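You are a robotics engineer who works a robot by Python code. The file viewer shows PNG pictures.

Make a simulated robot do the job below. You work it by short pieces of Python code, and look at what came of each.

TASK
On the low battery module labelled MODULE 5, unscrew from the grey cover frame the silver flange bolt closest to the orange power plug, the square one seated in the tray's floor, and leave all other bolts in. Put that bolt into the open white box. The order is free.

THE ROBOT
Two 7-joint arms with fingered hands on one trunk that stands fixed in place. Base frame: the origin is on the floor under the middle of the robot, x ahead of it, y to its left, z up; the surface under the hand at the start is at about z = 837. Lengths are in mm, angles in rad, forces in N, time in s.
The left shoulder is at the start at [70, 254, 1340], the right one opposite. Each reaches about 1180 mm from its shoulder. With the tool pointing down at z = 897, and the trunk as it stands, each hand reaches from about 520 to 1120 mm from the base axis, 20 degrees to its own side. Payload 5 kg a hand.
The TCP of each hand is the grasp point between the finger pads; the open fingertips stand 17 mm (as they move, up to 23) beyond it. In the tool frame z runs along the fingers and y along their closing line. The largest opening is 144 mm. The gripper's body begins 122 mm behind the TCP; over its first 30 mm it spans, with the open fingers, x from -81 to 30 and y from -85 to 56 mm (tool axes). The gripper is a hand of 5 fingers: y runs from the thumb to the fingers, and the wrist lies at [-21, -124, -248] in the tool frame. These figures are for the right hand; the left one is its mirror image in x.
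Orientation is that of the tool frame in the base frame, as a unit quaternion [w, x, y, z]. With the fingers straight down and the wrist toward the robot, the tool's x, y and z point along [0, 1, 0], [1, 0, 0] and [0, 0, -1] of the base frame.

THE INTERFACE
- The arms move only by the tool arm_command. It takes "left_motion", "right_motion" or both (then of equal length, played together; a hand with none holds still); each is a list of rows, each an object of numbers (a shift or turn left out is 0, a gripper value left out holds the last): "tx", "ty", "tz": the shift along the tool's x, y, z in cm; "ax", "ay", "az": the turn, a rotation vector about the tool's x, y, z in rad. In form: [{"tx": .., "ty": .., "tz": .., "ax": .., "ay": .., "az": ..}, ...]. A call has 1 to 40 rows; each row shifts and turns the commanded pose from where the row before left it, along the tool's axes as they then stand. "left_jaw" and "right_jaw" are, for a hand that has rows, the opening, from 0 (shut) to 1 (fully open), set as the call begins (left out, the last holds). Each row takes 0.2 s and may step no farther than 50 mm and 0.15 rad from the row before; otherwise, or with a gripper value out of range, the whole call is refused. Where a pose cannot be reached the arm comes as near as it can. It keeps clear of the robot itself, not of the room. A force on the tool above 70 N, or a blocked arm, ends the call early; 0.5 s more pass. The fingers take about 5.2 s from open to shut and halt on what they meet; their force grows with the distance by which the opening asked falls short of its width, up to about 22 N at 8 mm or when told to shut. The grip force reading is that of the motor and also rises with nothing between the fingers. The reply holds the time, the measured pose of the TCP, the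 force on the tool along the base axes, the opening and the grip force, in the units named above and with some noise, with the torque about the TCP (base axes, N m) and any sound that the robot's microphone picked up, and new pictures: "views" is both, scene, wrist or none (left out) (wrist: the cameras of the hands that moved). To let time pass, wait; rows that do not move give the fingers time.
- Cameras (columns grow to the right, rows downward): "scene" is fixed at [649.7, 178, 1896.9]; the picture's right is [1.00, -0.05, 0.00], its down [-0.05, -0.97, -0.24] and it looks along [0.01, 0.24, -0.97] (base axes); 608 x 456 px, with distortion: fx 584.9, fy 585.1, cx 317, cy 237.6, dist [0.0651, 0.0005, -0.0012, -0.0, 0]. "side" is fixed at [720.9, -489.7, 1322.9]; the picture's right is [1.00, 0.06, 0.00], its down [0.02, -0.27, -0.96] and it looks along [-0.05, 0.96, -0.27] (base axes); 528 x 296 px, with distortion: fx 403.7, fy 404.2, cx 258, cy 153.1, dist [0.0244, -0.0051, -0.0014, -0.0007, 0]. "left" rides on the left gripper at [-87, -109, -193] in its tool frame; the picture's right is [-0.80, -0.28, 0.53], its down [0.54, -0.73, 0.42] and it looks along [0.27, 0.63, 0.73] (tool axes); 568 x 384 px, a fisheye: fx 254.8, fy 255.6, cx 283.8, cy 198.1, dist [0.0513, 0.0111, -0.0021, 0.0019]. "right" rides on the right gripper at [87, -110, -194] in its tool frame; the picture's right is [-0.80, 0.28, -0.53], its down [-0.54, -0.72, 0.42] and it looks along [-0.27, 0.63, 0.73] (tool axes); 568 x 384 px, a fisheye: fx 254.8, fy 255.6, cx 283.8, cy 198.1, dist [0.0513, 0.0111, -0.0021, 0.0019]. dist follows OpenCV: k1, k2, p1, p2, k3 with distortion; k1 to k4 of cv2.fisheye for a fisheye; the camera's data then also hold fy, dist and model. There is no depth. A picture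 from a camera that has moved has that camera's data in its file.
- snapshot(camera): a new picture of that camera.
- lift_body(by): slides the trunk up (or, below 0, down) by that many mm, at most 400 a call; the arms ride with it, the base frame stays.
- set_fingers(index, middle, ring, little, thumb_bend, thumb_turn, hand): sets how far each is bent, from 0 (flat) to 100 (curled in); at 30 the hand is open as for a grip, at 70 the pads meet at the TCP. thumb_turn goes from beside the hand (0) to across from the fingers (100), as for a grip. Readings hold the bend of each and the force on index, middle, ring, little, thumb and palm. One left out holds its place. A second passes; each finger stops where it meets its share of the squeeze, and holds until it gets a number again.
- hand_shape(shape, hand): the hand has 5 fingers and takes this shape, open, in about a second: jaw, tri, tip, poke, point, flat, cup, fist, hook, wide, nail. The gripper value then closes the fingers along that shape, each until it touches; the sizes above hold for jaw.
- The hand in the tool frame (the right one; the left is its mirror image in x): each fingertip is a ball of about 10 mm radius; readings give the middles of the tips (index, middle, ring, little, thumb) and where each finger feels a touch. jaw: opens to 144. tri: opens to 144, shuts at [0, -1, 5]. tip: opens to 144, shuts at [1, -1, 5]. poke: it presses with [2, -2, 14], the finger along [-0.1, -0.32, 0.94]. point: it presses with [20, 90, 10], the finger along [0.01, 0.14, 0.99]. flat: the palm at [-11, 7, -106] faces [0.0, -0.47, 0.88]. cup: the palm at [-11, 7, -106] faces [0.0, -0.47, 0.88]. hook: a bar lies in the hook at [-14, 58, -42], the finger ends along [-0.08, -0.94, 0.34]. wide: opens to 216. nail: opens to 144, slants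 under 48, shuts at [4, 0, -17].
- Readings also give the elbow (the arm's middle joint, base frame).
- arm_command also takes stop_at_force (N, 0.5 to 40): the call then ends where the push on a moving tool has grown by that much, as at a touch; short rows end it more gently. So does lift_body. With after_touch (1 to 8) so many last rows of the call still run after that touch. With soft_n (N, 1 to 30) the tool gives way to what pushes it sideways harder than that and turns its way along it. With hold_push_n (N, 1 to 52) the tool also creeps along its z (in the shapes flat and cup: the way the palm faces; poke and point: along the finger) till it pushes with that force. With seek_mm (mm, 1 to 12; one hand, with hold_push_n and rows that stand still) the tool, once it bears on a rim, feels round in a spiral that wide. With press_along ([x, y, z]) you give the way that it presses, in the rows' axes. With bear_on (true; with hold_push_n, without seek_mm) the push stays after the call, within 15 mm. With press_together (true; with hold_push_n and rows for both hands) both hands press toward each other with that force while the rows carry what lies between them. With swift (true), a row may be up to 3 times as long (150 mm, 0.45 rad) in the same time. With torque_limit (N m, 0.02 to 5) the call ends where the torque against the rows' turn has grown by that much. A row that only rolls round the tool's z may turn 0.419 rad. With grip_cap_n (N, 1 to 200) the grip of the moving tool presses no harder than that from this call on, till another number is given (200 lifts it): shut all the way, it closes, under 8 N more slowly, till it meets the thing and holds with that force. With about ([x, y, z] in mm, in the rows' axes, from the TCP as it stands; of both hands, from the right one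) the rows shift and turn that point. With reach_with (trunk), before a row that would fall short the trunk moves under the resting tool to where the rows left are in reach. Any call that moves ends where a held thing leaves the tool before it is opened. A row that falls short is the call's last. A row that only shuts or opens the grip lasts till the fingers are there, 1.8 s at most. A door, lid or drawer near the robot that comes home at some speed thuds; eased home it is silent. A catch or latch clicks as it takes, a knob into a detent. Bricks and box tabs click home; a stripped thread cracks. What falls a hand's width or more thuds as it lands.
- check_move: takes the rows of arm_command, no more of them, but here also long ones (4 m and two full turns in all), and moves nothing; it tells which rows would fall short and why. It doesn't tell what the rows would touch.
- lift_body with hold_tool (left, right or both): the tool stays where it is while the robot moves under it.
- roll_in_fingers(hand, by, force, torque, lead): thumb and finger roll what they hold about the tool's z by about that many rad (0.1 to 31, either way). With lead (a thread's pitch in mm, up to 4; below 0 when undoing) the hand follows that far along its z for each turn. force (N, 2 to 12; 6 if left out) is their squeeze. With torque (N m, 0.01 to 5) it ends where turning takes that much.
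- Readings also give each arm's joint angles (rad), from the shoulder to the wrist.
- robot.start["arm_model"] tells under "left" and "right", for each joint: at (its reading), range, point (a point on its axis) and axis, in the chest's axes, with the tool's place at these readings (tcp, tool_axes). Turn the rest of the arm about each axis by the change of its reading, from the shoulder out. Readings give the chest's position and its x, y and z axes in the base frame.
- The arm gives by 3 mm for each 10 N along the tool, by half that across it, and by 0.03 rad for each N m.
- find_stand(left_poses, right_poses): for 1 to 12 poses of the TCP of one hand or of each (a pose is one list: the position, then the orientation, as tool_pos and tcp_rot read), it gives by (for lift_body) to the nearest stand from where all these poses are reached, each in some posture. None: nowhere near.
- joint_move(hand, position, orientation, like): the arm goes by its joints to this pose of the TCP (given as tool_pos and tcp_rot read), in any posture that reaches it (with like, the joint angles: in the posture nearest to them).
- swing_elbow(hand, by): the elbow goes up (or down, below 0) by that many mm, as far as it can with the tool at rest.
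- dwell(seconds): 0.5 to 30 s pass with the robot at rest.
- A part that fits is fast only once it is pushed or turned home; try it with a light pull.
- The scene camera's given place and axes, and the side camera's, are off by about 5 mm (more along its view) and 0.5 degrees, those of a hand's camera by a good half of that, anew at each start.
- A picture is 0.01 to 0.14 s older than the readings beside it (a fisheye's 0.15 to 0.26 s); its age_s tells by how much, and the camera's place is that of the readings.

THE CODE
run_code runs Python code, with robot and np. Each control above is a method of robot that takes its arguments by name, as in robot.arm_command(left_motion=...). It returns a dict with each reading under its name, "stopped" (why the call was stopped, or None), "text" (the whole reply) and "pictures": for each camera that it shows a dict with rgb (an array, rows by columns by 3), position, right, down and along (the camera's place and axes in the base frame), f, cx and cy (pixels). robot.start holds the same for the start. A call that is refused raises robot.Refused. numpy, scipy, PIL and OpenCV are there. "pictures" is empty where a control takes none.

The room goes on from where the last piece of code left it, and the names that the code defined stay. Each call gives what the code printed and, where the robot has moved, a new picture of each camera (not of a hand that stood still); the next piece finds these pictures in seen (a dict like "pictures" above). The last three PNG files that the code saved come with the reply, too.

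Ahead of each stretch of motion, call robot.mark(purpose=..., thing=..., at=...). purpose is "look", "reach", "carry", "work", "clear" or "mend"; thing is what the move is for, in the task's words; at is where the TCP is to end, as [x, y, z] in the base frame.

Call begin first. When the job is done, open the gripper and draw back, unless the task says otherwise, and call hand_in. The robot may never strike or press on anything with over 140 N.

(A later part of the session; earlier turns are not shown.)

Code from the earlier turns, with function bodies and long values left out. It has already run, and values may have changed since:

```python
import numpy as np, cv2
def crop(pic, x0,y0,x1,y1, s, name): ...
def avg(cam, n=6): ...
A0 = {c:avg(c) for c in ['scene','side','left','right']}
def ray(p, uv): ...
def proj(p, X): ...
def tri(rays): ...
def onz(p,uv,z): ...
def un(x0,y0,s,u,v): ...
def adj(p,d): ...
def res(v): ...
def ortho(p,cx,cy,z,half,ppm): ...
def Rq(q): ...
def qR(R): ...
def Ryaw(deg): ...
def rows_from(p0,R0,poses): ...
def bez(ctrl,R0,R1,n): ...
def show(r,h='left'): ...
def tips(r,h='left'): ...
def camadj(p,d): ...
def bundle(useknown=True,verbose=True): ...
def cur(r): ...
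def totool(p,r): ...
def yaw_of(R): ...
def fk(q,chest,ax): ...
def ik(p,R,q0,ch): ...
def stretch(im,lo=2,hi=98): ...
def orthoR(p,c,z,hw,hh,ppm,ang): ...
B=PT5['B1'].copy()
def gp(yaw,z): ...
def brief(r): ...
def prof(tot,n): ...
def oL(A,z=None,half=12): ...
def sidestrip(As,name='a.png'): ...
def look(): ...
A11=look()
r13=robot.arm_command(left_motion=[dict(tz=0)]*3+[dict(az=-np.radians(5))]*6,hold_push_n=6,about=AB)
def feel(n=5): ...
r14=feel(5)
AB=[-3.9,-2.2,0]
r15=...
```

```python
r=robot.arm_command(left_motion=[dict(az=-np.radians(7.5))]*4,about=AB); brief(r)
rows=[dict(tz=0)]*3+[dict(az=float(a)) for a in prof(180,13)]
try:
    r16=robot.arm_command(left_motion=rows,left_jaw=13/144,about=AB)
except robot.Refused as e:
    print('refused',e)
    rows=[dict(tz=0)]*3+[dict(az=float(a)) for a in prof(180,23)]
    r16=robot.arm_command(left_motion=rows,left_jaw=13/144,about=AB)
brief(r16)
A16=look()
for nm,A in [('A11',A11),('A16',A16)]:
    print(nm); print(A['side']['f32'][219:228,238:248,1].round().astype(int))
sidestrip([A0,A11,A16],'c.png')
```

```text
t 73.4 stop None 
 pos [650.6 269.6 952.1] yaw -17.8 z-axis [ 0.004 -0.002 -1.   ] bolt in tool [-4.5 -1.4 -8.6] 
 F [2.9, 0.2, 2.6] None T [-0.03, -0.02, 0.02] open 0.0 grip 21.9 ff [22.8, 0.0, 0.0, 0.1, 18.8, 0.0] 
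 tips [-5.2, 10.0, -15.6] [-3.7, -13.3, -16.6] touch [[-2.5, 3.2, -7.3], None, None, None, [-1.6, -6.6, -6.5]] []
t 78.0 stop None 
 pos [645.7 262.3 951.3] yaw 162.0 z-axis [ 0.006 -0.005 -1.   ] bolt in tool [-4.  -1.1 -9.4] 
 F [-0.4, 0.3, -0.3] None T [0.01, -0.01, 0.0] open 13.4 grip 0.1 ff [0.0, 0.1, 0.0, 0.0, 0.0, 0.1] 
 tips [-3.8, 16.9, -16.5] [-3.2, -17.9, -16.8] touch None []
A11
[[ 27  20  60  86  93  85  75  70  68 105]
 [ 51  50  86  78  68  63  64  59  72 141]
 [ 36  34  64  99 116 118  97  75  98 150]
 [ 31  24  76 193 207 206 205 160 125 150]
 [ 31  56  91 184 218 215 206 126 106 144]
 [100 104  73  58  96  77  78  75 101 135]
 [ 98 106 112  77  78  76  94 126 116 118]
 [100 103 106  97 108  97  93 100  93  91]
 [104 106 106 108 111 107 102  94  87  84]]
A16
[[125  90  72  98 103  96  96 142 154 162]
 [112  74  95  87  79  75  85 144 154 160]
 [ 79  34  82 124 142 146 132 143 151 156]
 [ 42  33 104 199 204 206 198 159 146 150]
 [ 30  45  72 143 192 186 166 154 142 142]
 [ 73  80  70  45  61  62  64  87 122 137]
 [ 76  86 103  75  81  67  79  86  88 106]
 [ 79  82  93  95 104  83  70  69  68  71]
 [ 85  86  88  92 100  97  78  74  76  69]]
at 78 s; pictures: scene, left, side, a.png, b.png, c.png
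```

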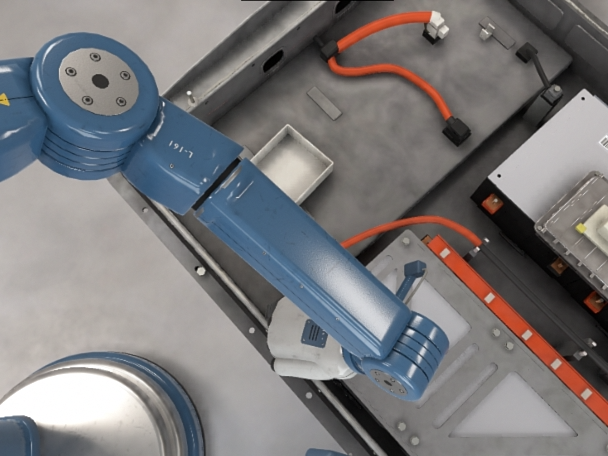

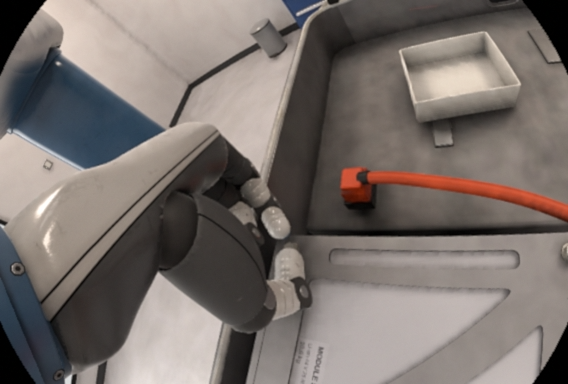

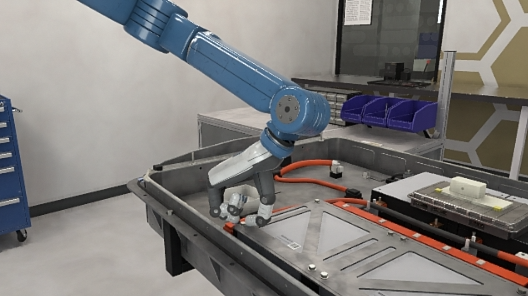

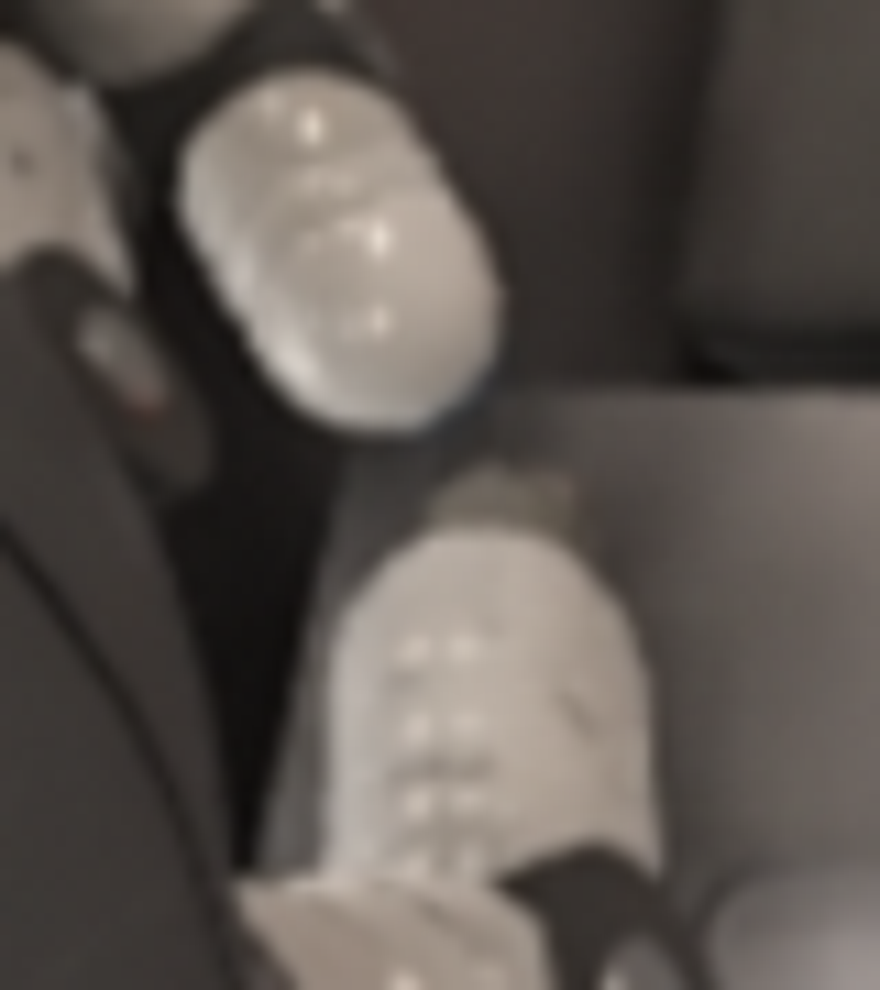

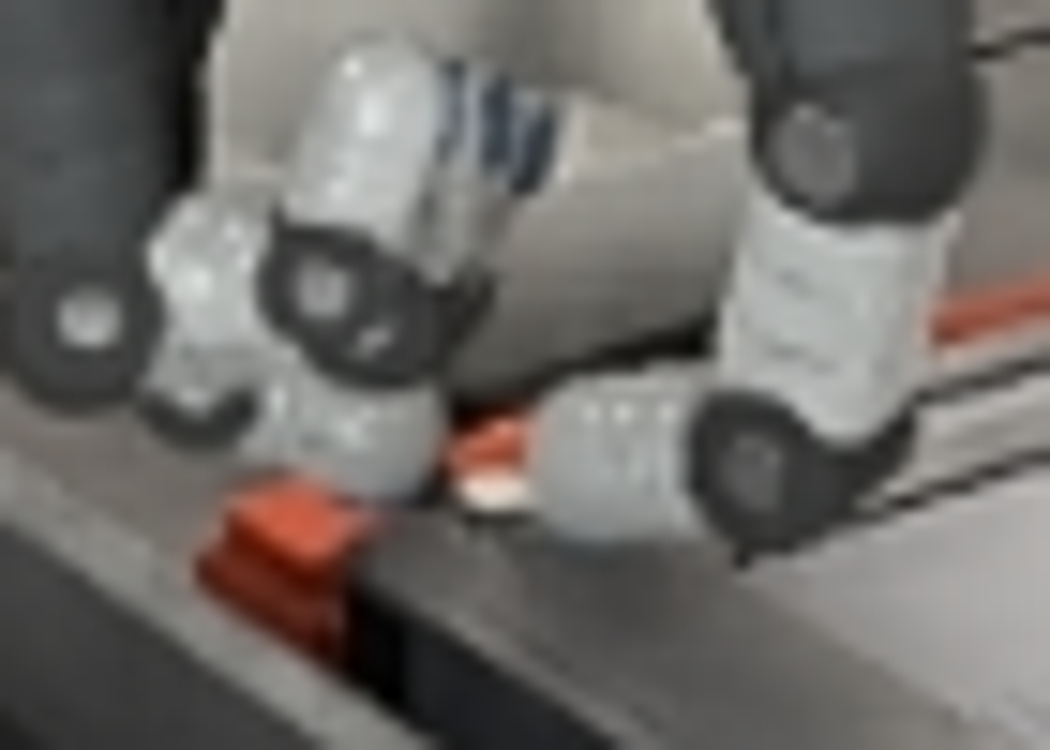

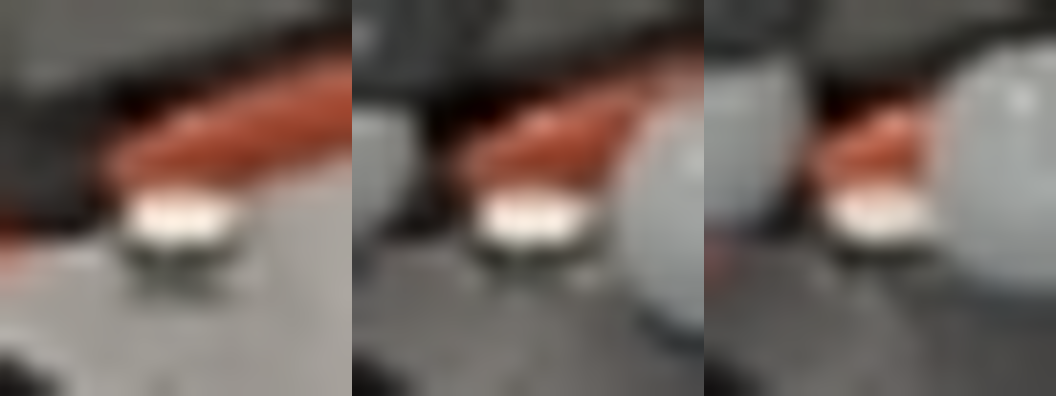

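```python
turns=0.5
def line(tag,r):
    pc,Rc=cur(r); t=r.get('left_touch') or [None]*5
    print(tag,'t',r['time_s'],r['stopped'],'z %.1f yaw %.0f'%(pc[2],yaw_of(Rc)),'bolt',Rc.inv().apply(B+[0,0,turns]-pc).round(1),'F',r.get('left_mean force',r['left_ft_force']),'open',r['left_opening'],'ff',r['left_finger forces'][0],r['left_finger forces'][4],'touch',t[0],t[4],'idx x',r['left_fingertips'][0][0],[l for l in r['text'].split('\n') if 'sound' in l or 'heard' in l])
def held(r): return r['stopped'] is None and r['left_finger forces'][0]>3 and r['left_finger forces'][4]>3
def grip(dz=0):
    r=robot.arm_command(left_motion=[dict(tz=dz/10)]+[dict(tz=0)]*6,left_jaw=0,grip_cap_n=14); line('grip',r); return r
def stroke(rise):
    global turns
    a=np.array(prof(180,14))
    rows=[dict(az=float(-v),tz=float(-rise/10*v/a.sum())) for v in a]+[dict(tz=0)]*3
    r=robot.arm_command(left_motion=rows,about=AB); turns+=0.5; line('turn',r); return r
def rewind(sink):
    a=np.array(prof(180,12))
    rows=[dict(tz=0)]*3+[dict(az=float(v),tz=float(sink/10*v/a.sum())) for v in a]
    r=robot.arm_command(left_motion=rows,left_jaw=13/144,about=AB); line('back',r); return r
robot.mark(purpose='work',thing='silver flange bolt closest to the orange power plug',at=[650.6,269.6,953])
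r=grip(0.7)
if held(r): r=stroke(2.0)
A17=look()
```

```text
grip t 80.4 None z 950.8 yaw 162 bolt [ -4.4  -1.6 -10.4] F [1.18, -0.44, 2.17] open 1.8 ff 11.4 12.9 touch [-2.1, 3.0, -8.4] [-2.0, -7.5, -6.6] idx x -6.0 []
turn t 84.2 None z 952.5 yaw -18 bolt [-3.7 -2.4 -9.2] F [-0.61, 0.06, -0.54] open 1.3 ff 6.2 6.9 touch [-1.5, 2.1, -7.2] [0.0, -7.2, -7.0] idx x -5.4 []
at 84 s; pictures: scene, left, side, a.png, b.png
```

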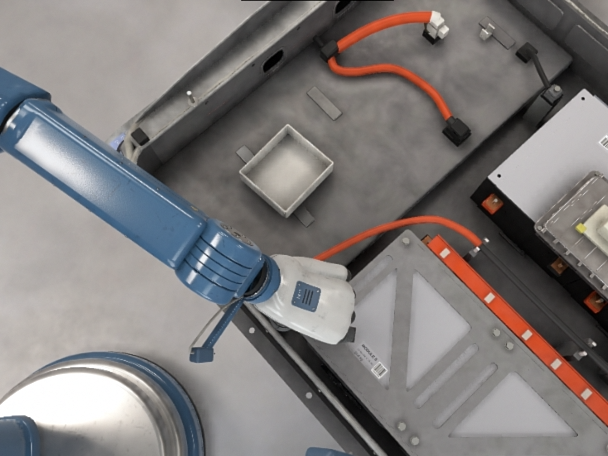

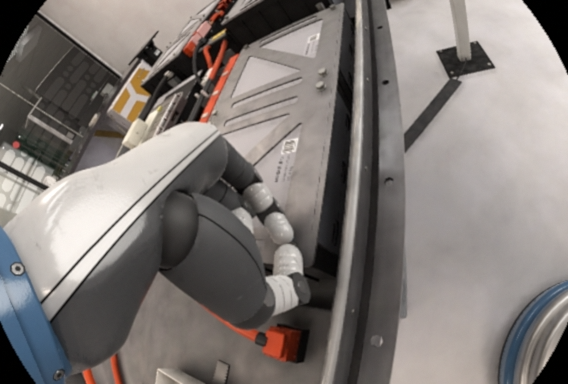

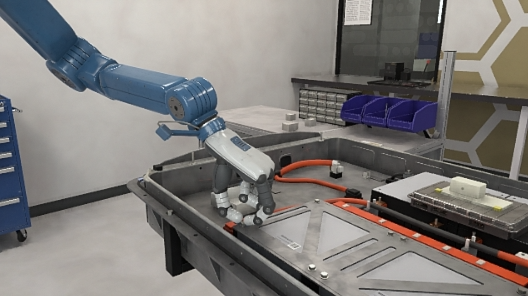

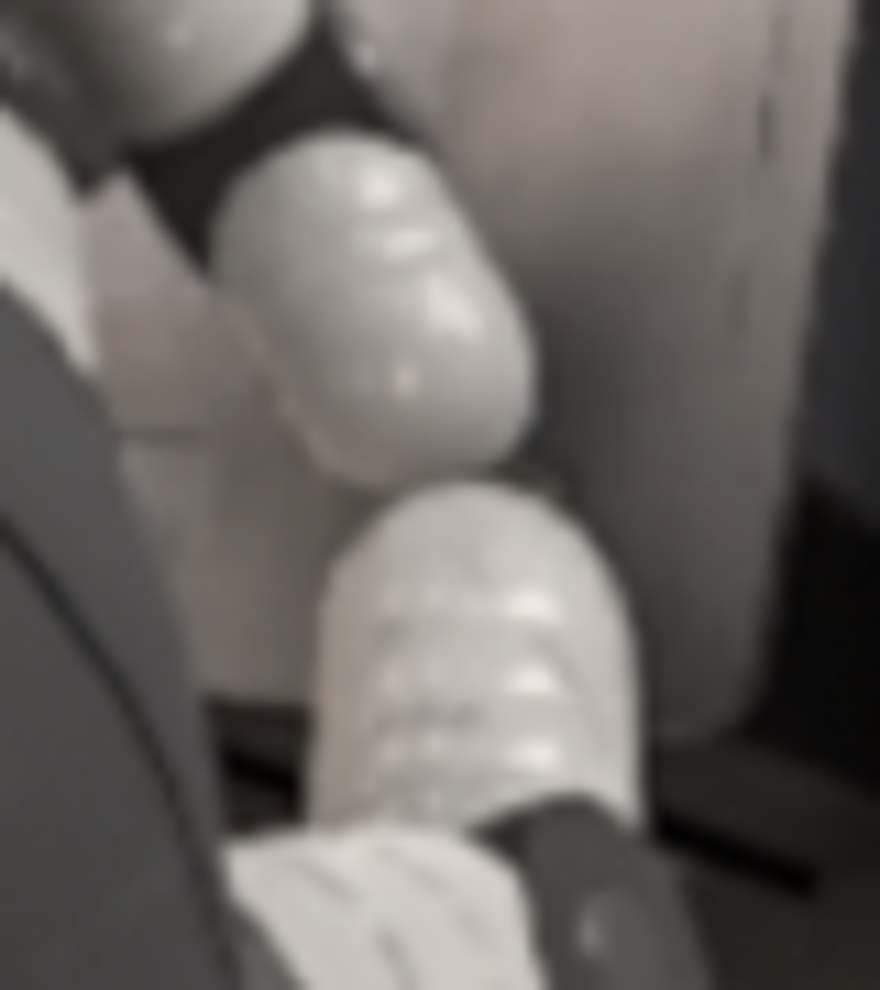

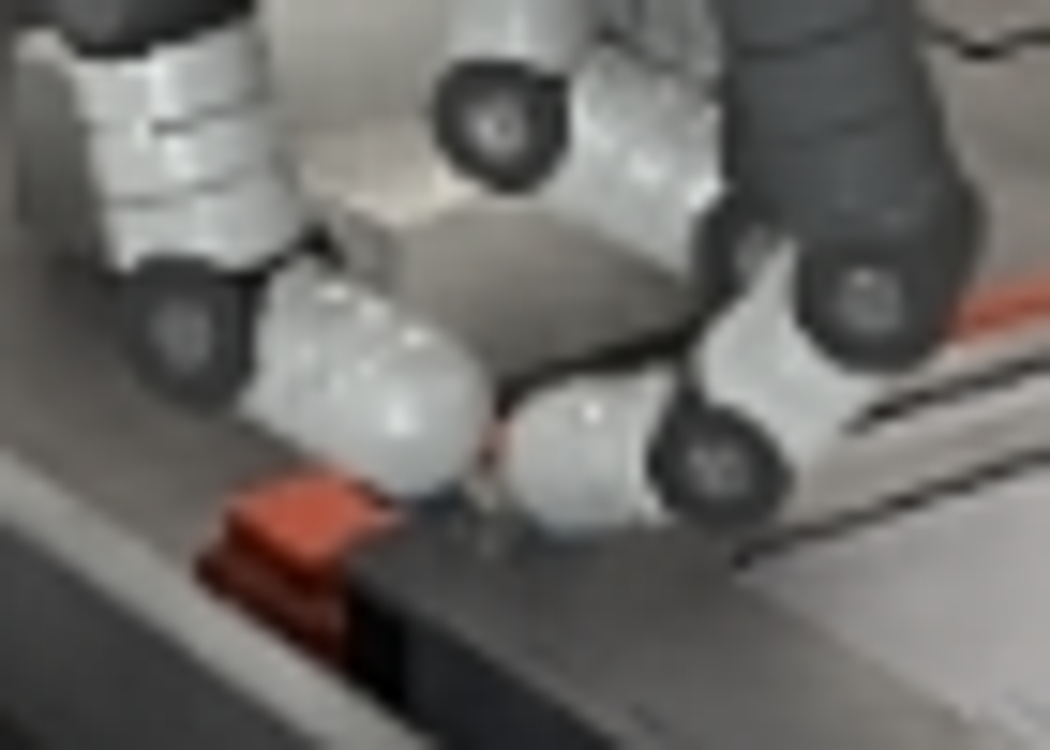

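```python
def grip(dz=0):
    r=robot.arm_command(left_motion=[dict(tz=dz/10)]+[dict(tz=0)]*4,left_jaw=0,grip_cap_n=200); line('grip',r); return r
S=[A11,A16]
def sidepic():
    A={'side':avg('side',4)}; S.append(A); print('   col',A['side']['f32'][214:228,242,2].round().astype(int)); return A
r=rewind(2.7); sidepic()
r=grip()
if held(r): r=stroke(3.0)
A17=look(); sidestrip(S[-4:],'c.png')
for A in S: print(A['side']['f32'][214:228,242,2].round().astype(int))
```

```text
back t 88.6 None z 950.8 yaw 162 bolt [ -3.9  -2.9 -10.9] F [0.7, 0.4, 0.3] open 14.4 ff 0.0 0.1 touch None None idx x -3.5 []
   col [ 80  59  29   6  54  82  58 142 198 154  56  80  91  86]
grip t 90.4 None z 951.3 yaw 162 bolt [ -4.1  -3.1 -10.4] F [0.06, -0.06, 1.37] open 3.2 ff 4.4 4.9 touch [-3.7, 2.9, -8.5] [-2.2, -6.4, -9.6] idx x -4.8 []
turn t 94.2 None z 953.7 yaw -18 bolt [-5.1 -2.4 -8.5] F [0.42, 2.03, 2.02] open 0.0 ff 20.6 20.1 touch [-3.1, 4.5, -7.0] [-2.1, -5.9, -7.5] idx x -4.8 []
[ 79  57  29   8  54  74  48  99 192 208  87  72 103 107]
[ 77  58  32   8  54  81  56 122 190 183  55  77 101  97]
[ 80  59  29   6  54  82  58 142 198 154  56  80  91  86]
at 94 s; pictures: scene, side, a.png, b.png, c.png
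```

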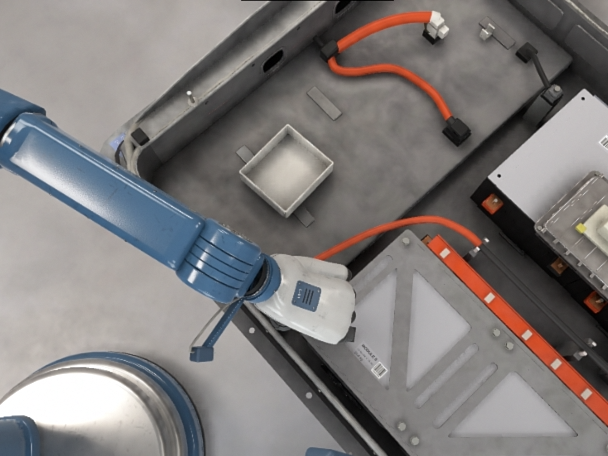

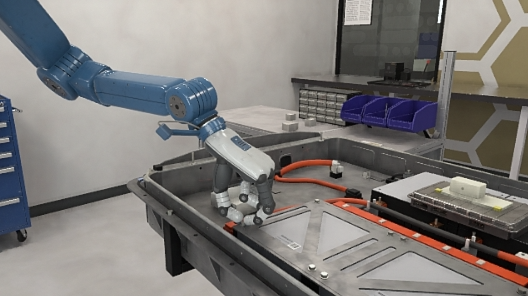

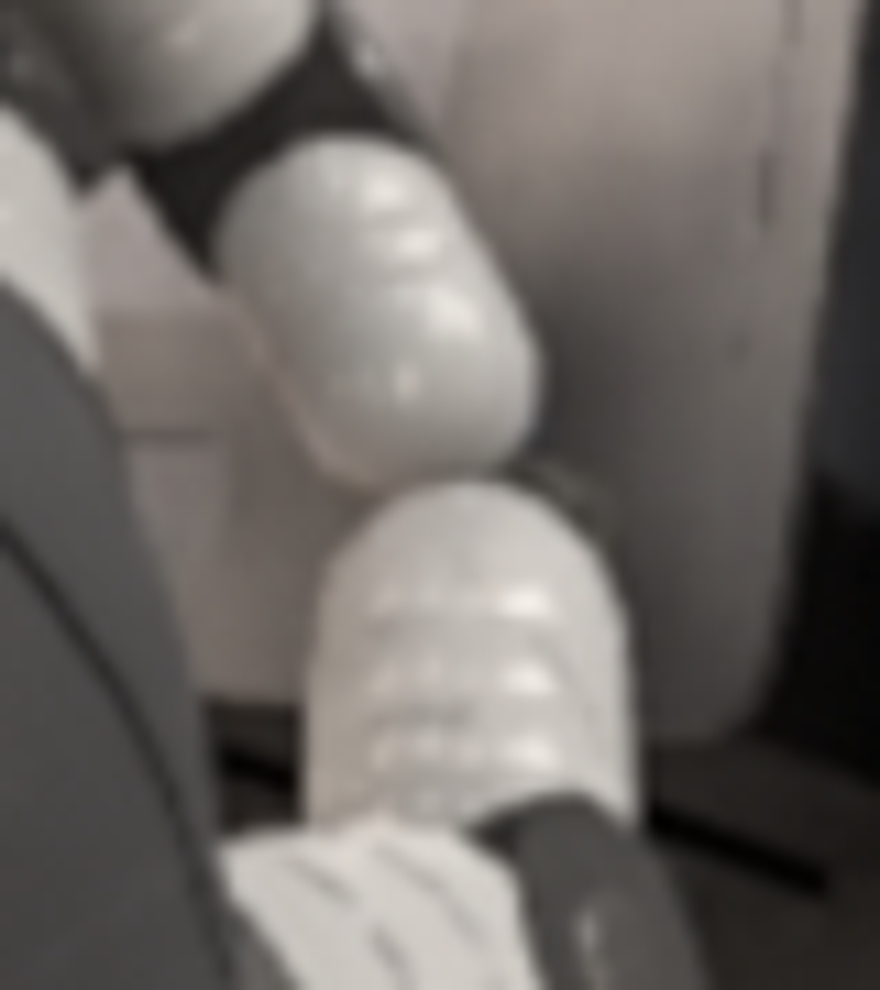

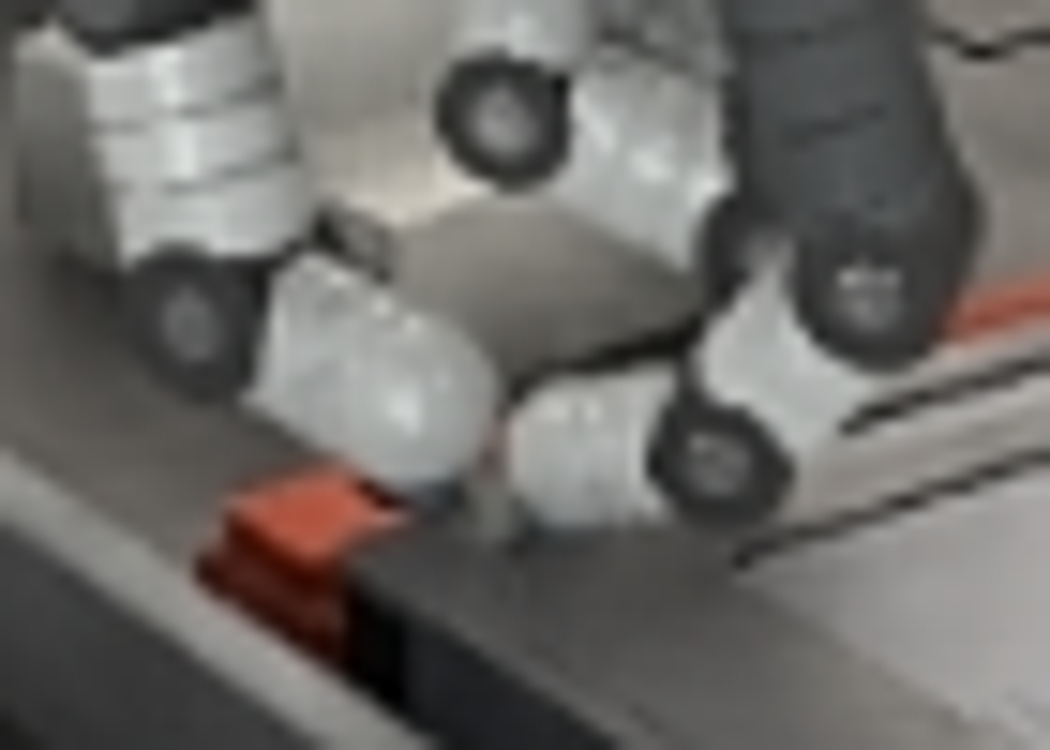

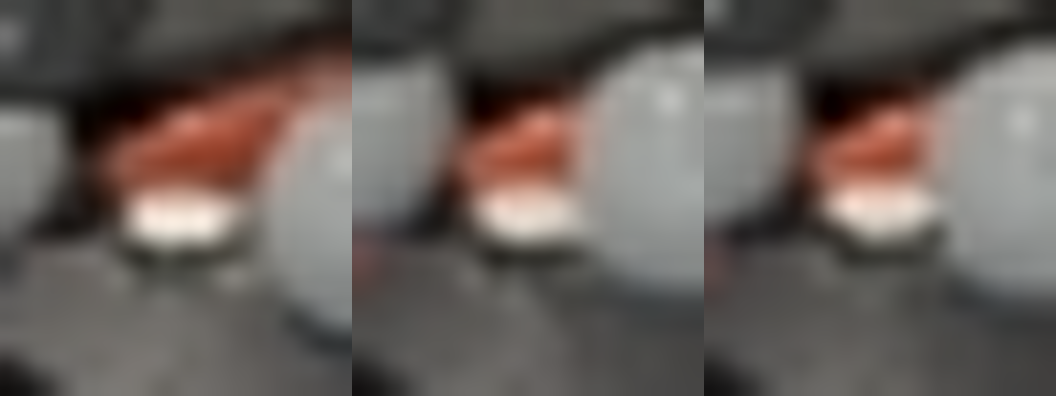

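```python
def rewind(sink,shift=(0,0)):
    a=np.array(prof(180,12))
    rows=[dict(tz=0)]*3+[dict(az=float(v),tz=float(sink/10*v/a.sum())) for v in a]
    rows[-1]['tx']=shift[0]/10; rows[-1]['ty']=shift[1]/10
    r=robot.arm_command(left_motion=rows,left_jaw=14/144,about=AB); line('back',r); return r
def pull(d=2.4):
    r=robot.arm_command(left_motion=[dict(tz=-d/20)]*2+[dict(tz=0)]*3); line('pull',r); return r
r=rewind(4.2,(0,-0.8)); sidepic()
AB=[-3.9,-1.6,0]
r=grip()
if held(r): r=stroke(0.5)
if held(r): r=pull()
A17=look(); sidestrip(S[-4:],'c.png')
```

```text
back t 98.7 None z 948.2 yaw 162 bolt [ -4.3  -1.  -14. ] F [-0.1, -0.3, 0.1] open 15.1 ff 0.1 0.0 touch None None idx x -4.2 []
   col [ 68  50  27   7  54  76  73 160 206 124  86  99  79  81]
grip t 100.7 None z 949.3 yaw 162 bolt [ -3.9  -0.6 -12.9] F [-0.06, -0.03, 1.0] open 4.2 ff 14.1 14.3 touch [-2.9, 4.9, -7.1] [-1.4, -7.0, -7.6] idx x -4.9 []
turn t 104.6 None z 949.2 yaw -18 bolt [ -3.6  -1.3 -13.5] F [-1.88, 0.6, 1.16] open 3.8 ff 17.5 19.2 touch [-3.1, 5.6, -7.1] [-3.3, -7.7, -7.2] idx x -4.9 []
pull t 105.8 None z 949.3 yaw -18 bolt [ -3.5  -1.4 -13.4] F [-3.19, -0.79, -0.54] open 3.6 ff 17.1 20.2 touch [-2.4, 4.9, -7.2] [-3.5, -8.1, -7.5] idx x -4.9 []
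at 106 s; pictures: scene, left, side, a.png, b.png, c.png
```

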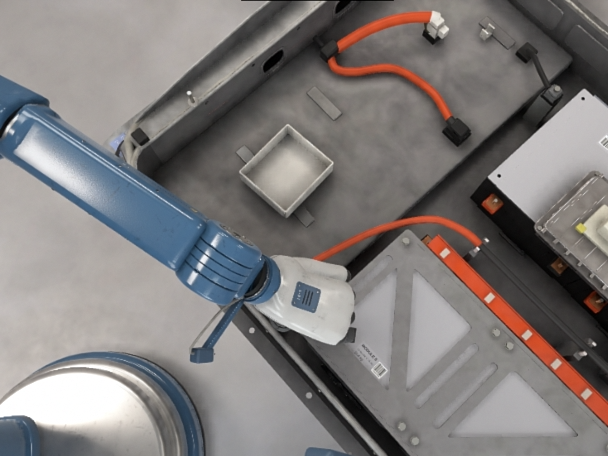

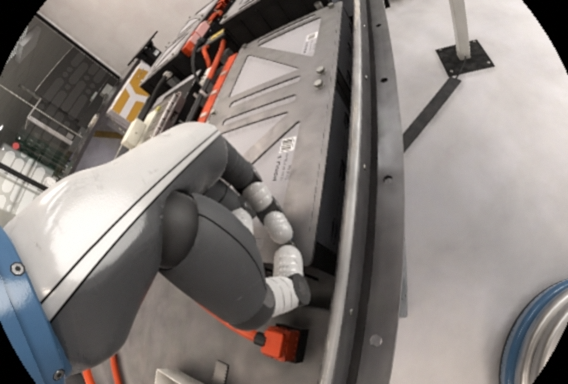

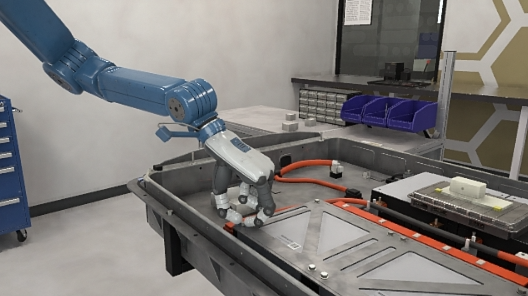

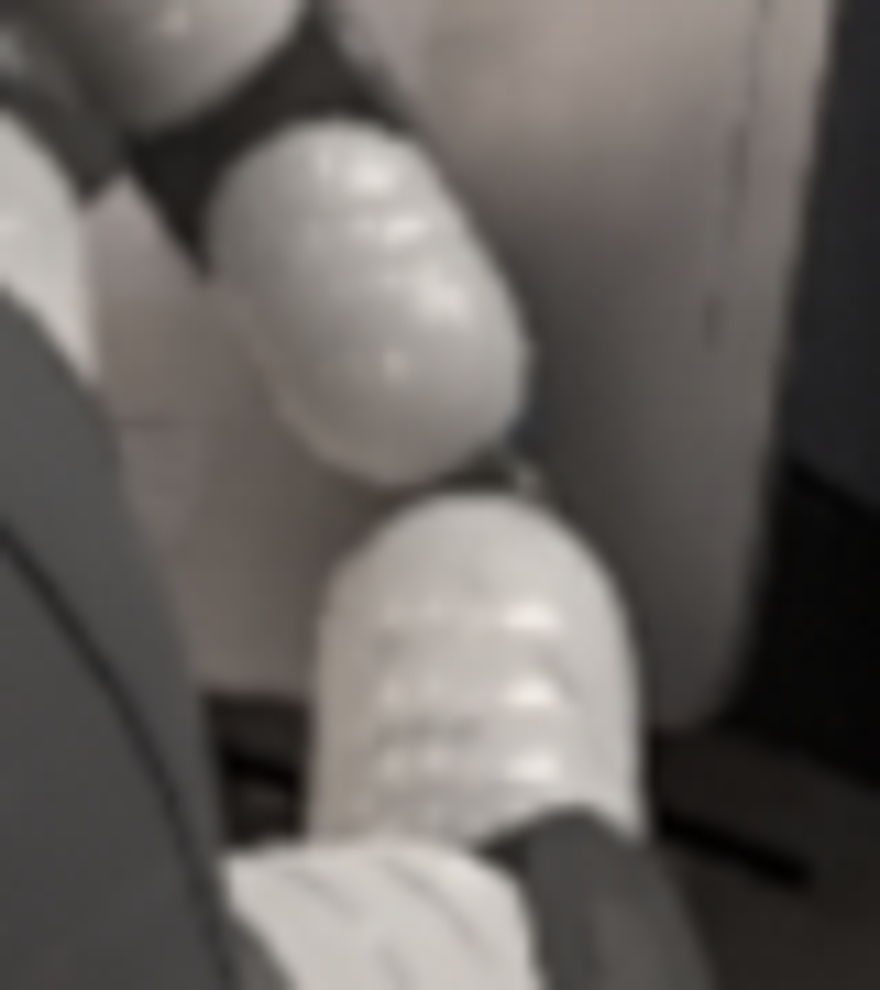

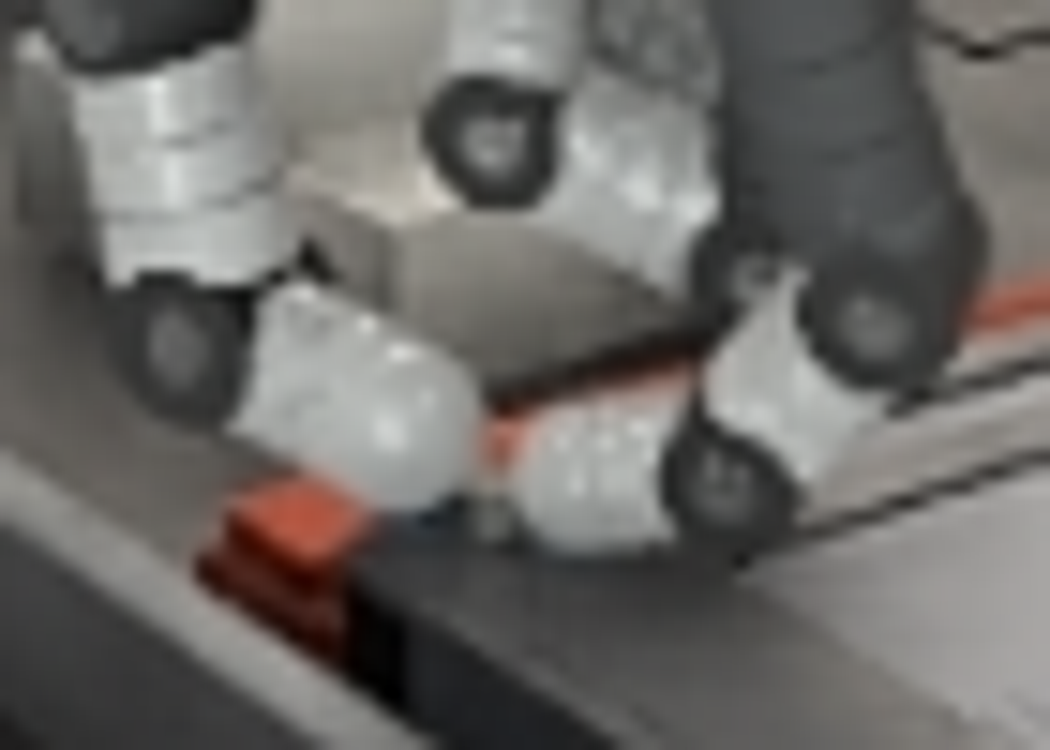

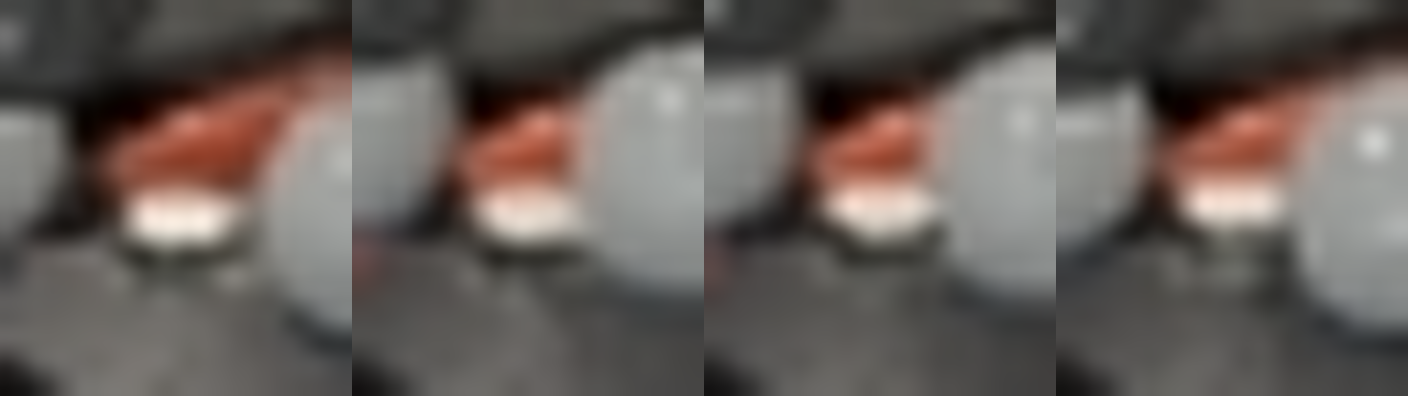

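```python
r=rewind(0.3,(0,0.4)); sidepic()
r=grip()
if held(r): r=stroke(0.5)
if held(r): r=pull(3.0)
A17=look(); sidestrip(S[-4:],'c.png')
```

```text
back t 110.3 None z 951.7 yaw 162 bolt [ -4.1  -2.6 -11. ] F [-0.6, -0.1, 1.6] open 13.8 ff 0.0 0.0 touch None None idx x -4.2 []
   col [ 78  56  26   6  53  84  97 172 203  91  85  96  64  88]
grip t 112.2 None z 951.0 yaw 162 bolt [ -4.   -2.  -11.7] F [-0.07, -0.32, 1.4] open 3.6 ff 3.7 4.3 touch [-2.5, 3.6, -9.5] [-4.0, -6.8, -9.7] idx x -4.6 []
turn t 116.0 None z 952.8 yaw -18 bolt [ -6.5  -1.4 -10.3] F [-0.34, 1.67, 4.89] open 2.0 ff 19.4 20.1 touch [-8.9, 3.3, -7.2] [-7.9, -6.7, -7.1] idx x -11.6 []
pull t 117.1 None z 953.2 yaw -18 bolt [ -4.5  -1.2 -10. ] F [1.08, 2.03, -0.32] open 1.2 ff 20.0 18.3 touch [-6.7, 3.2, -6.8] [-3.6, -7.3, -7.1] idx x -10.8 []
at 117 s; pictures: scene, left, side, a.png, b.png, c.png
```

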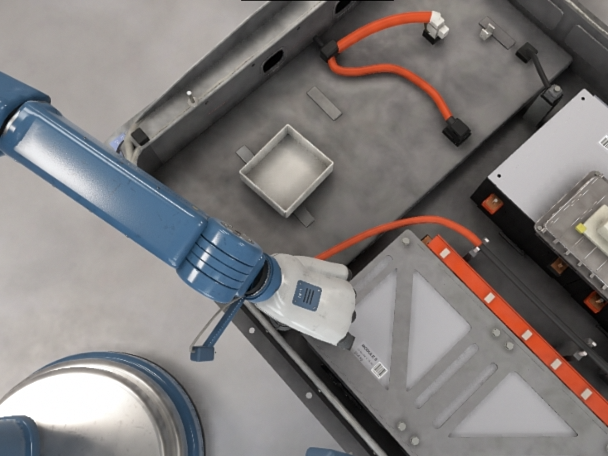

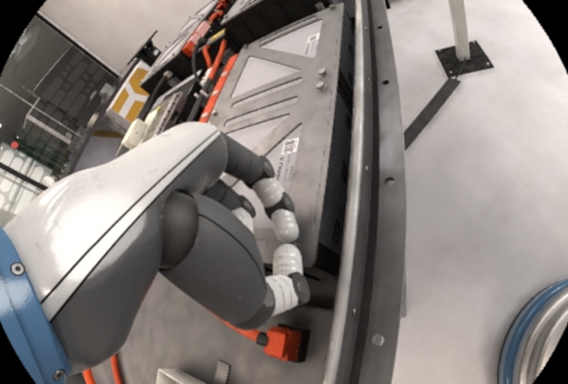

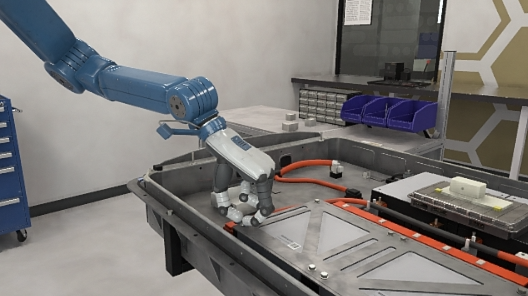

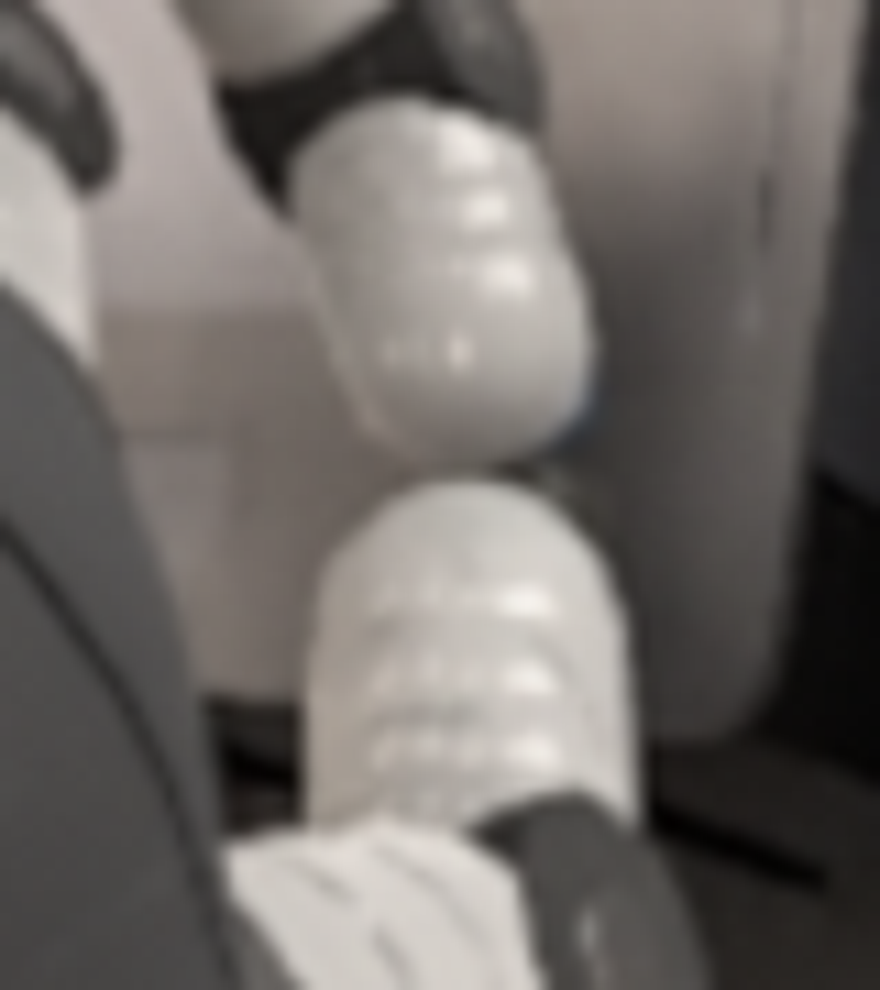

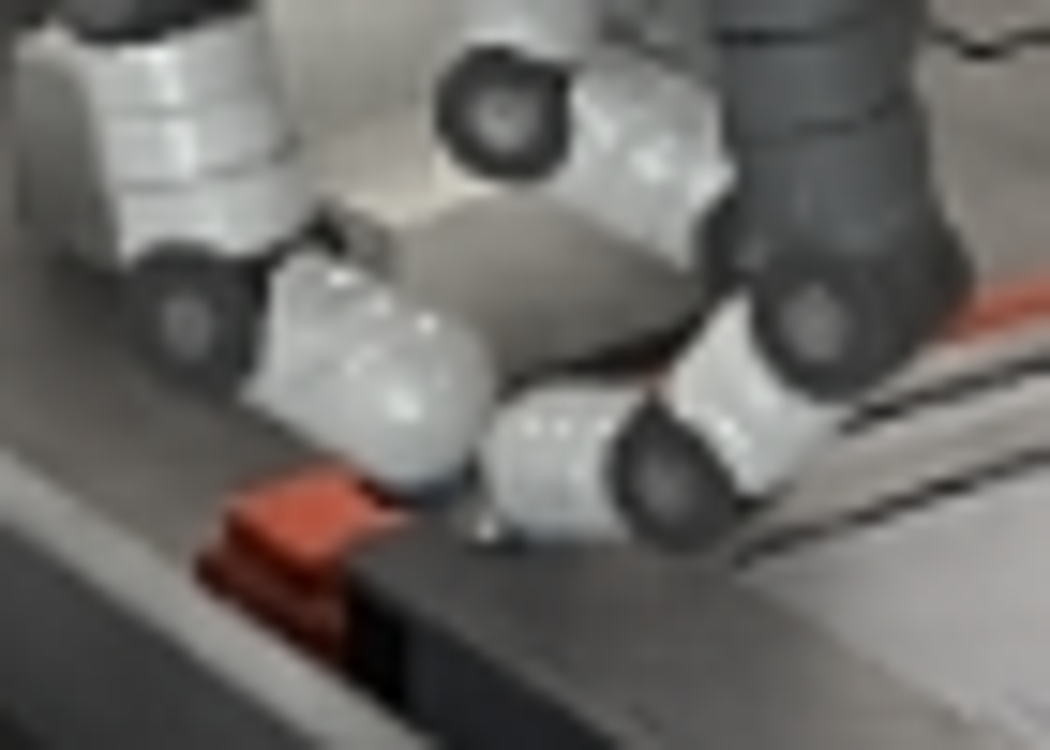

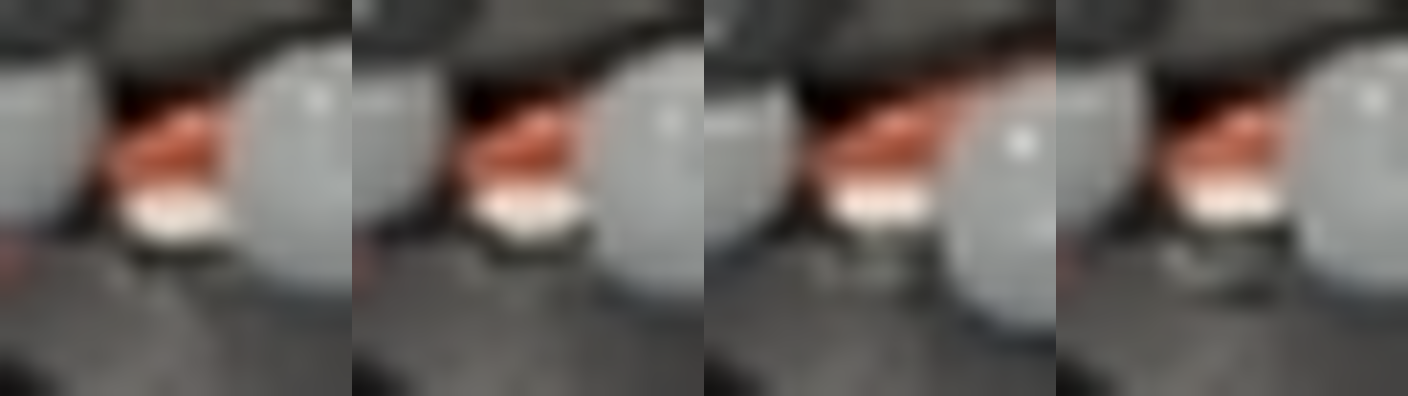

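```python
def rewind(sink,shift=(0,0),op=18):
    a=np.array(prof(180,12))
    rows=[dict(tz=0)]*3+[dict(az=float(v),tz=float(sink/10*v/a.sum())) for v in a]
    rows[-1]['tx']=shift[0]/10; rows[-1]['ty']=shift[1]/10
    r=robot.arm_command(left_motion=rows,left_jaw=op/144,about=AB); line('back',r); return r
def grip(d=(0,0,0),cap=14):
    r=robot.arm_command(left_motion=[dict(tx=d[0]/10,ty=d[1]/10,tz=d[2]/10)]+[dict(tz=0)]*6,left_jaw=0,grip_cap_n=cap); line('grip',r); return r
r=rewind(6.8,(0,-0.4)); sidepic()
r=grip()
A17=look(); sidestrip(S[-4:],'c.png')
```

```text
back t 121.8 None z 947.1 yaw 162 bolt [ -3.   -1.8 -16.1] F [-0.4, 1.6, 2.2] open 18.9 ff 1.8 0.0 touch [-5.3, 14.0, -5.6] None idx x -4.2 []
   col [ 74  52  27   7  54  80 110 188 188  88 110 121  56  86]
grip t 124.1 None z 947.4 yaw 162 bolt [ -3.6   0.8 -15.8] F [0.17, -0.03, 2.32] open 6.8 ff 8.4 4.5 touch [-3.5, 5.2, -9.8] [-3.8, -5.9, -15.8] idx x -4.2 []
at 124 s; pictures: scene, left, side, a.png, b.png, c.png
```

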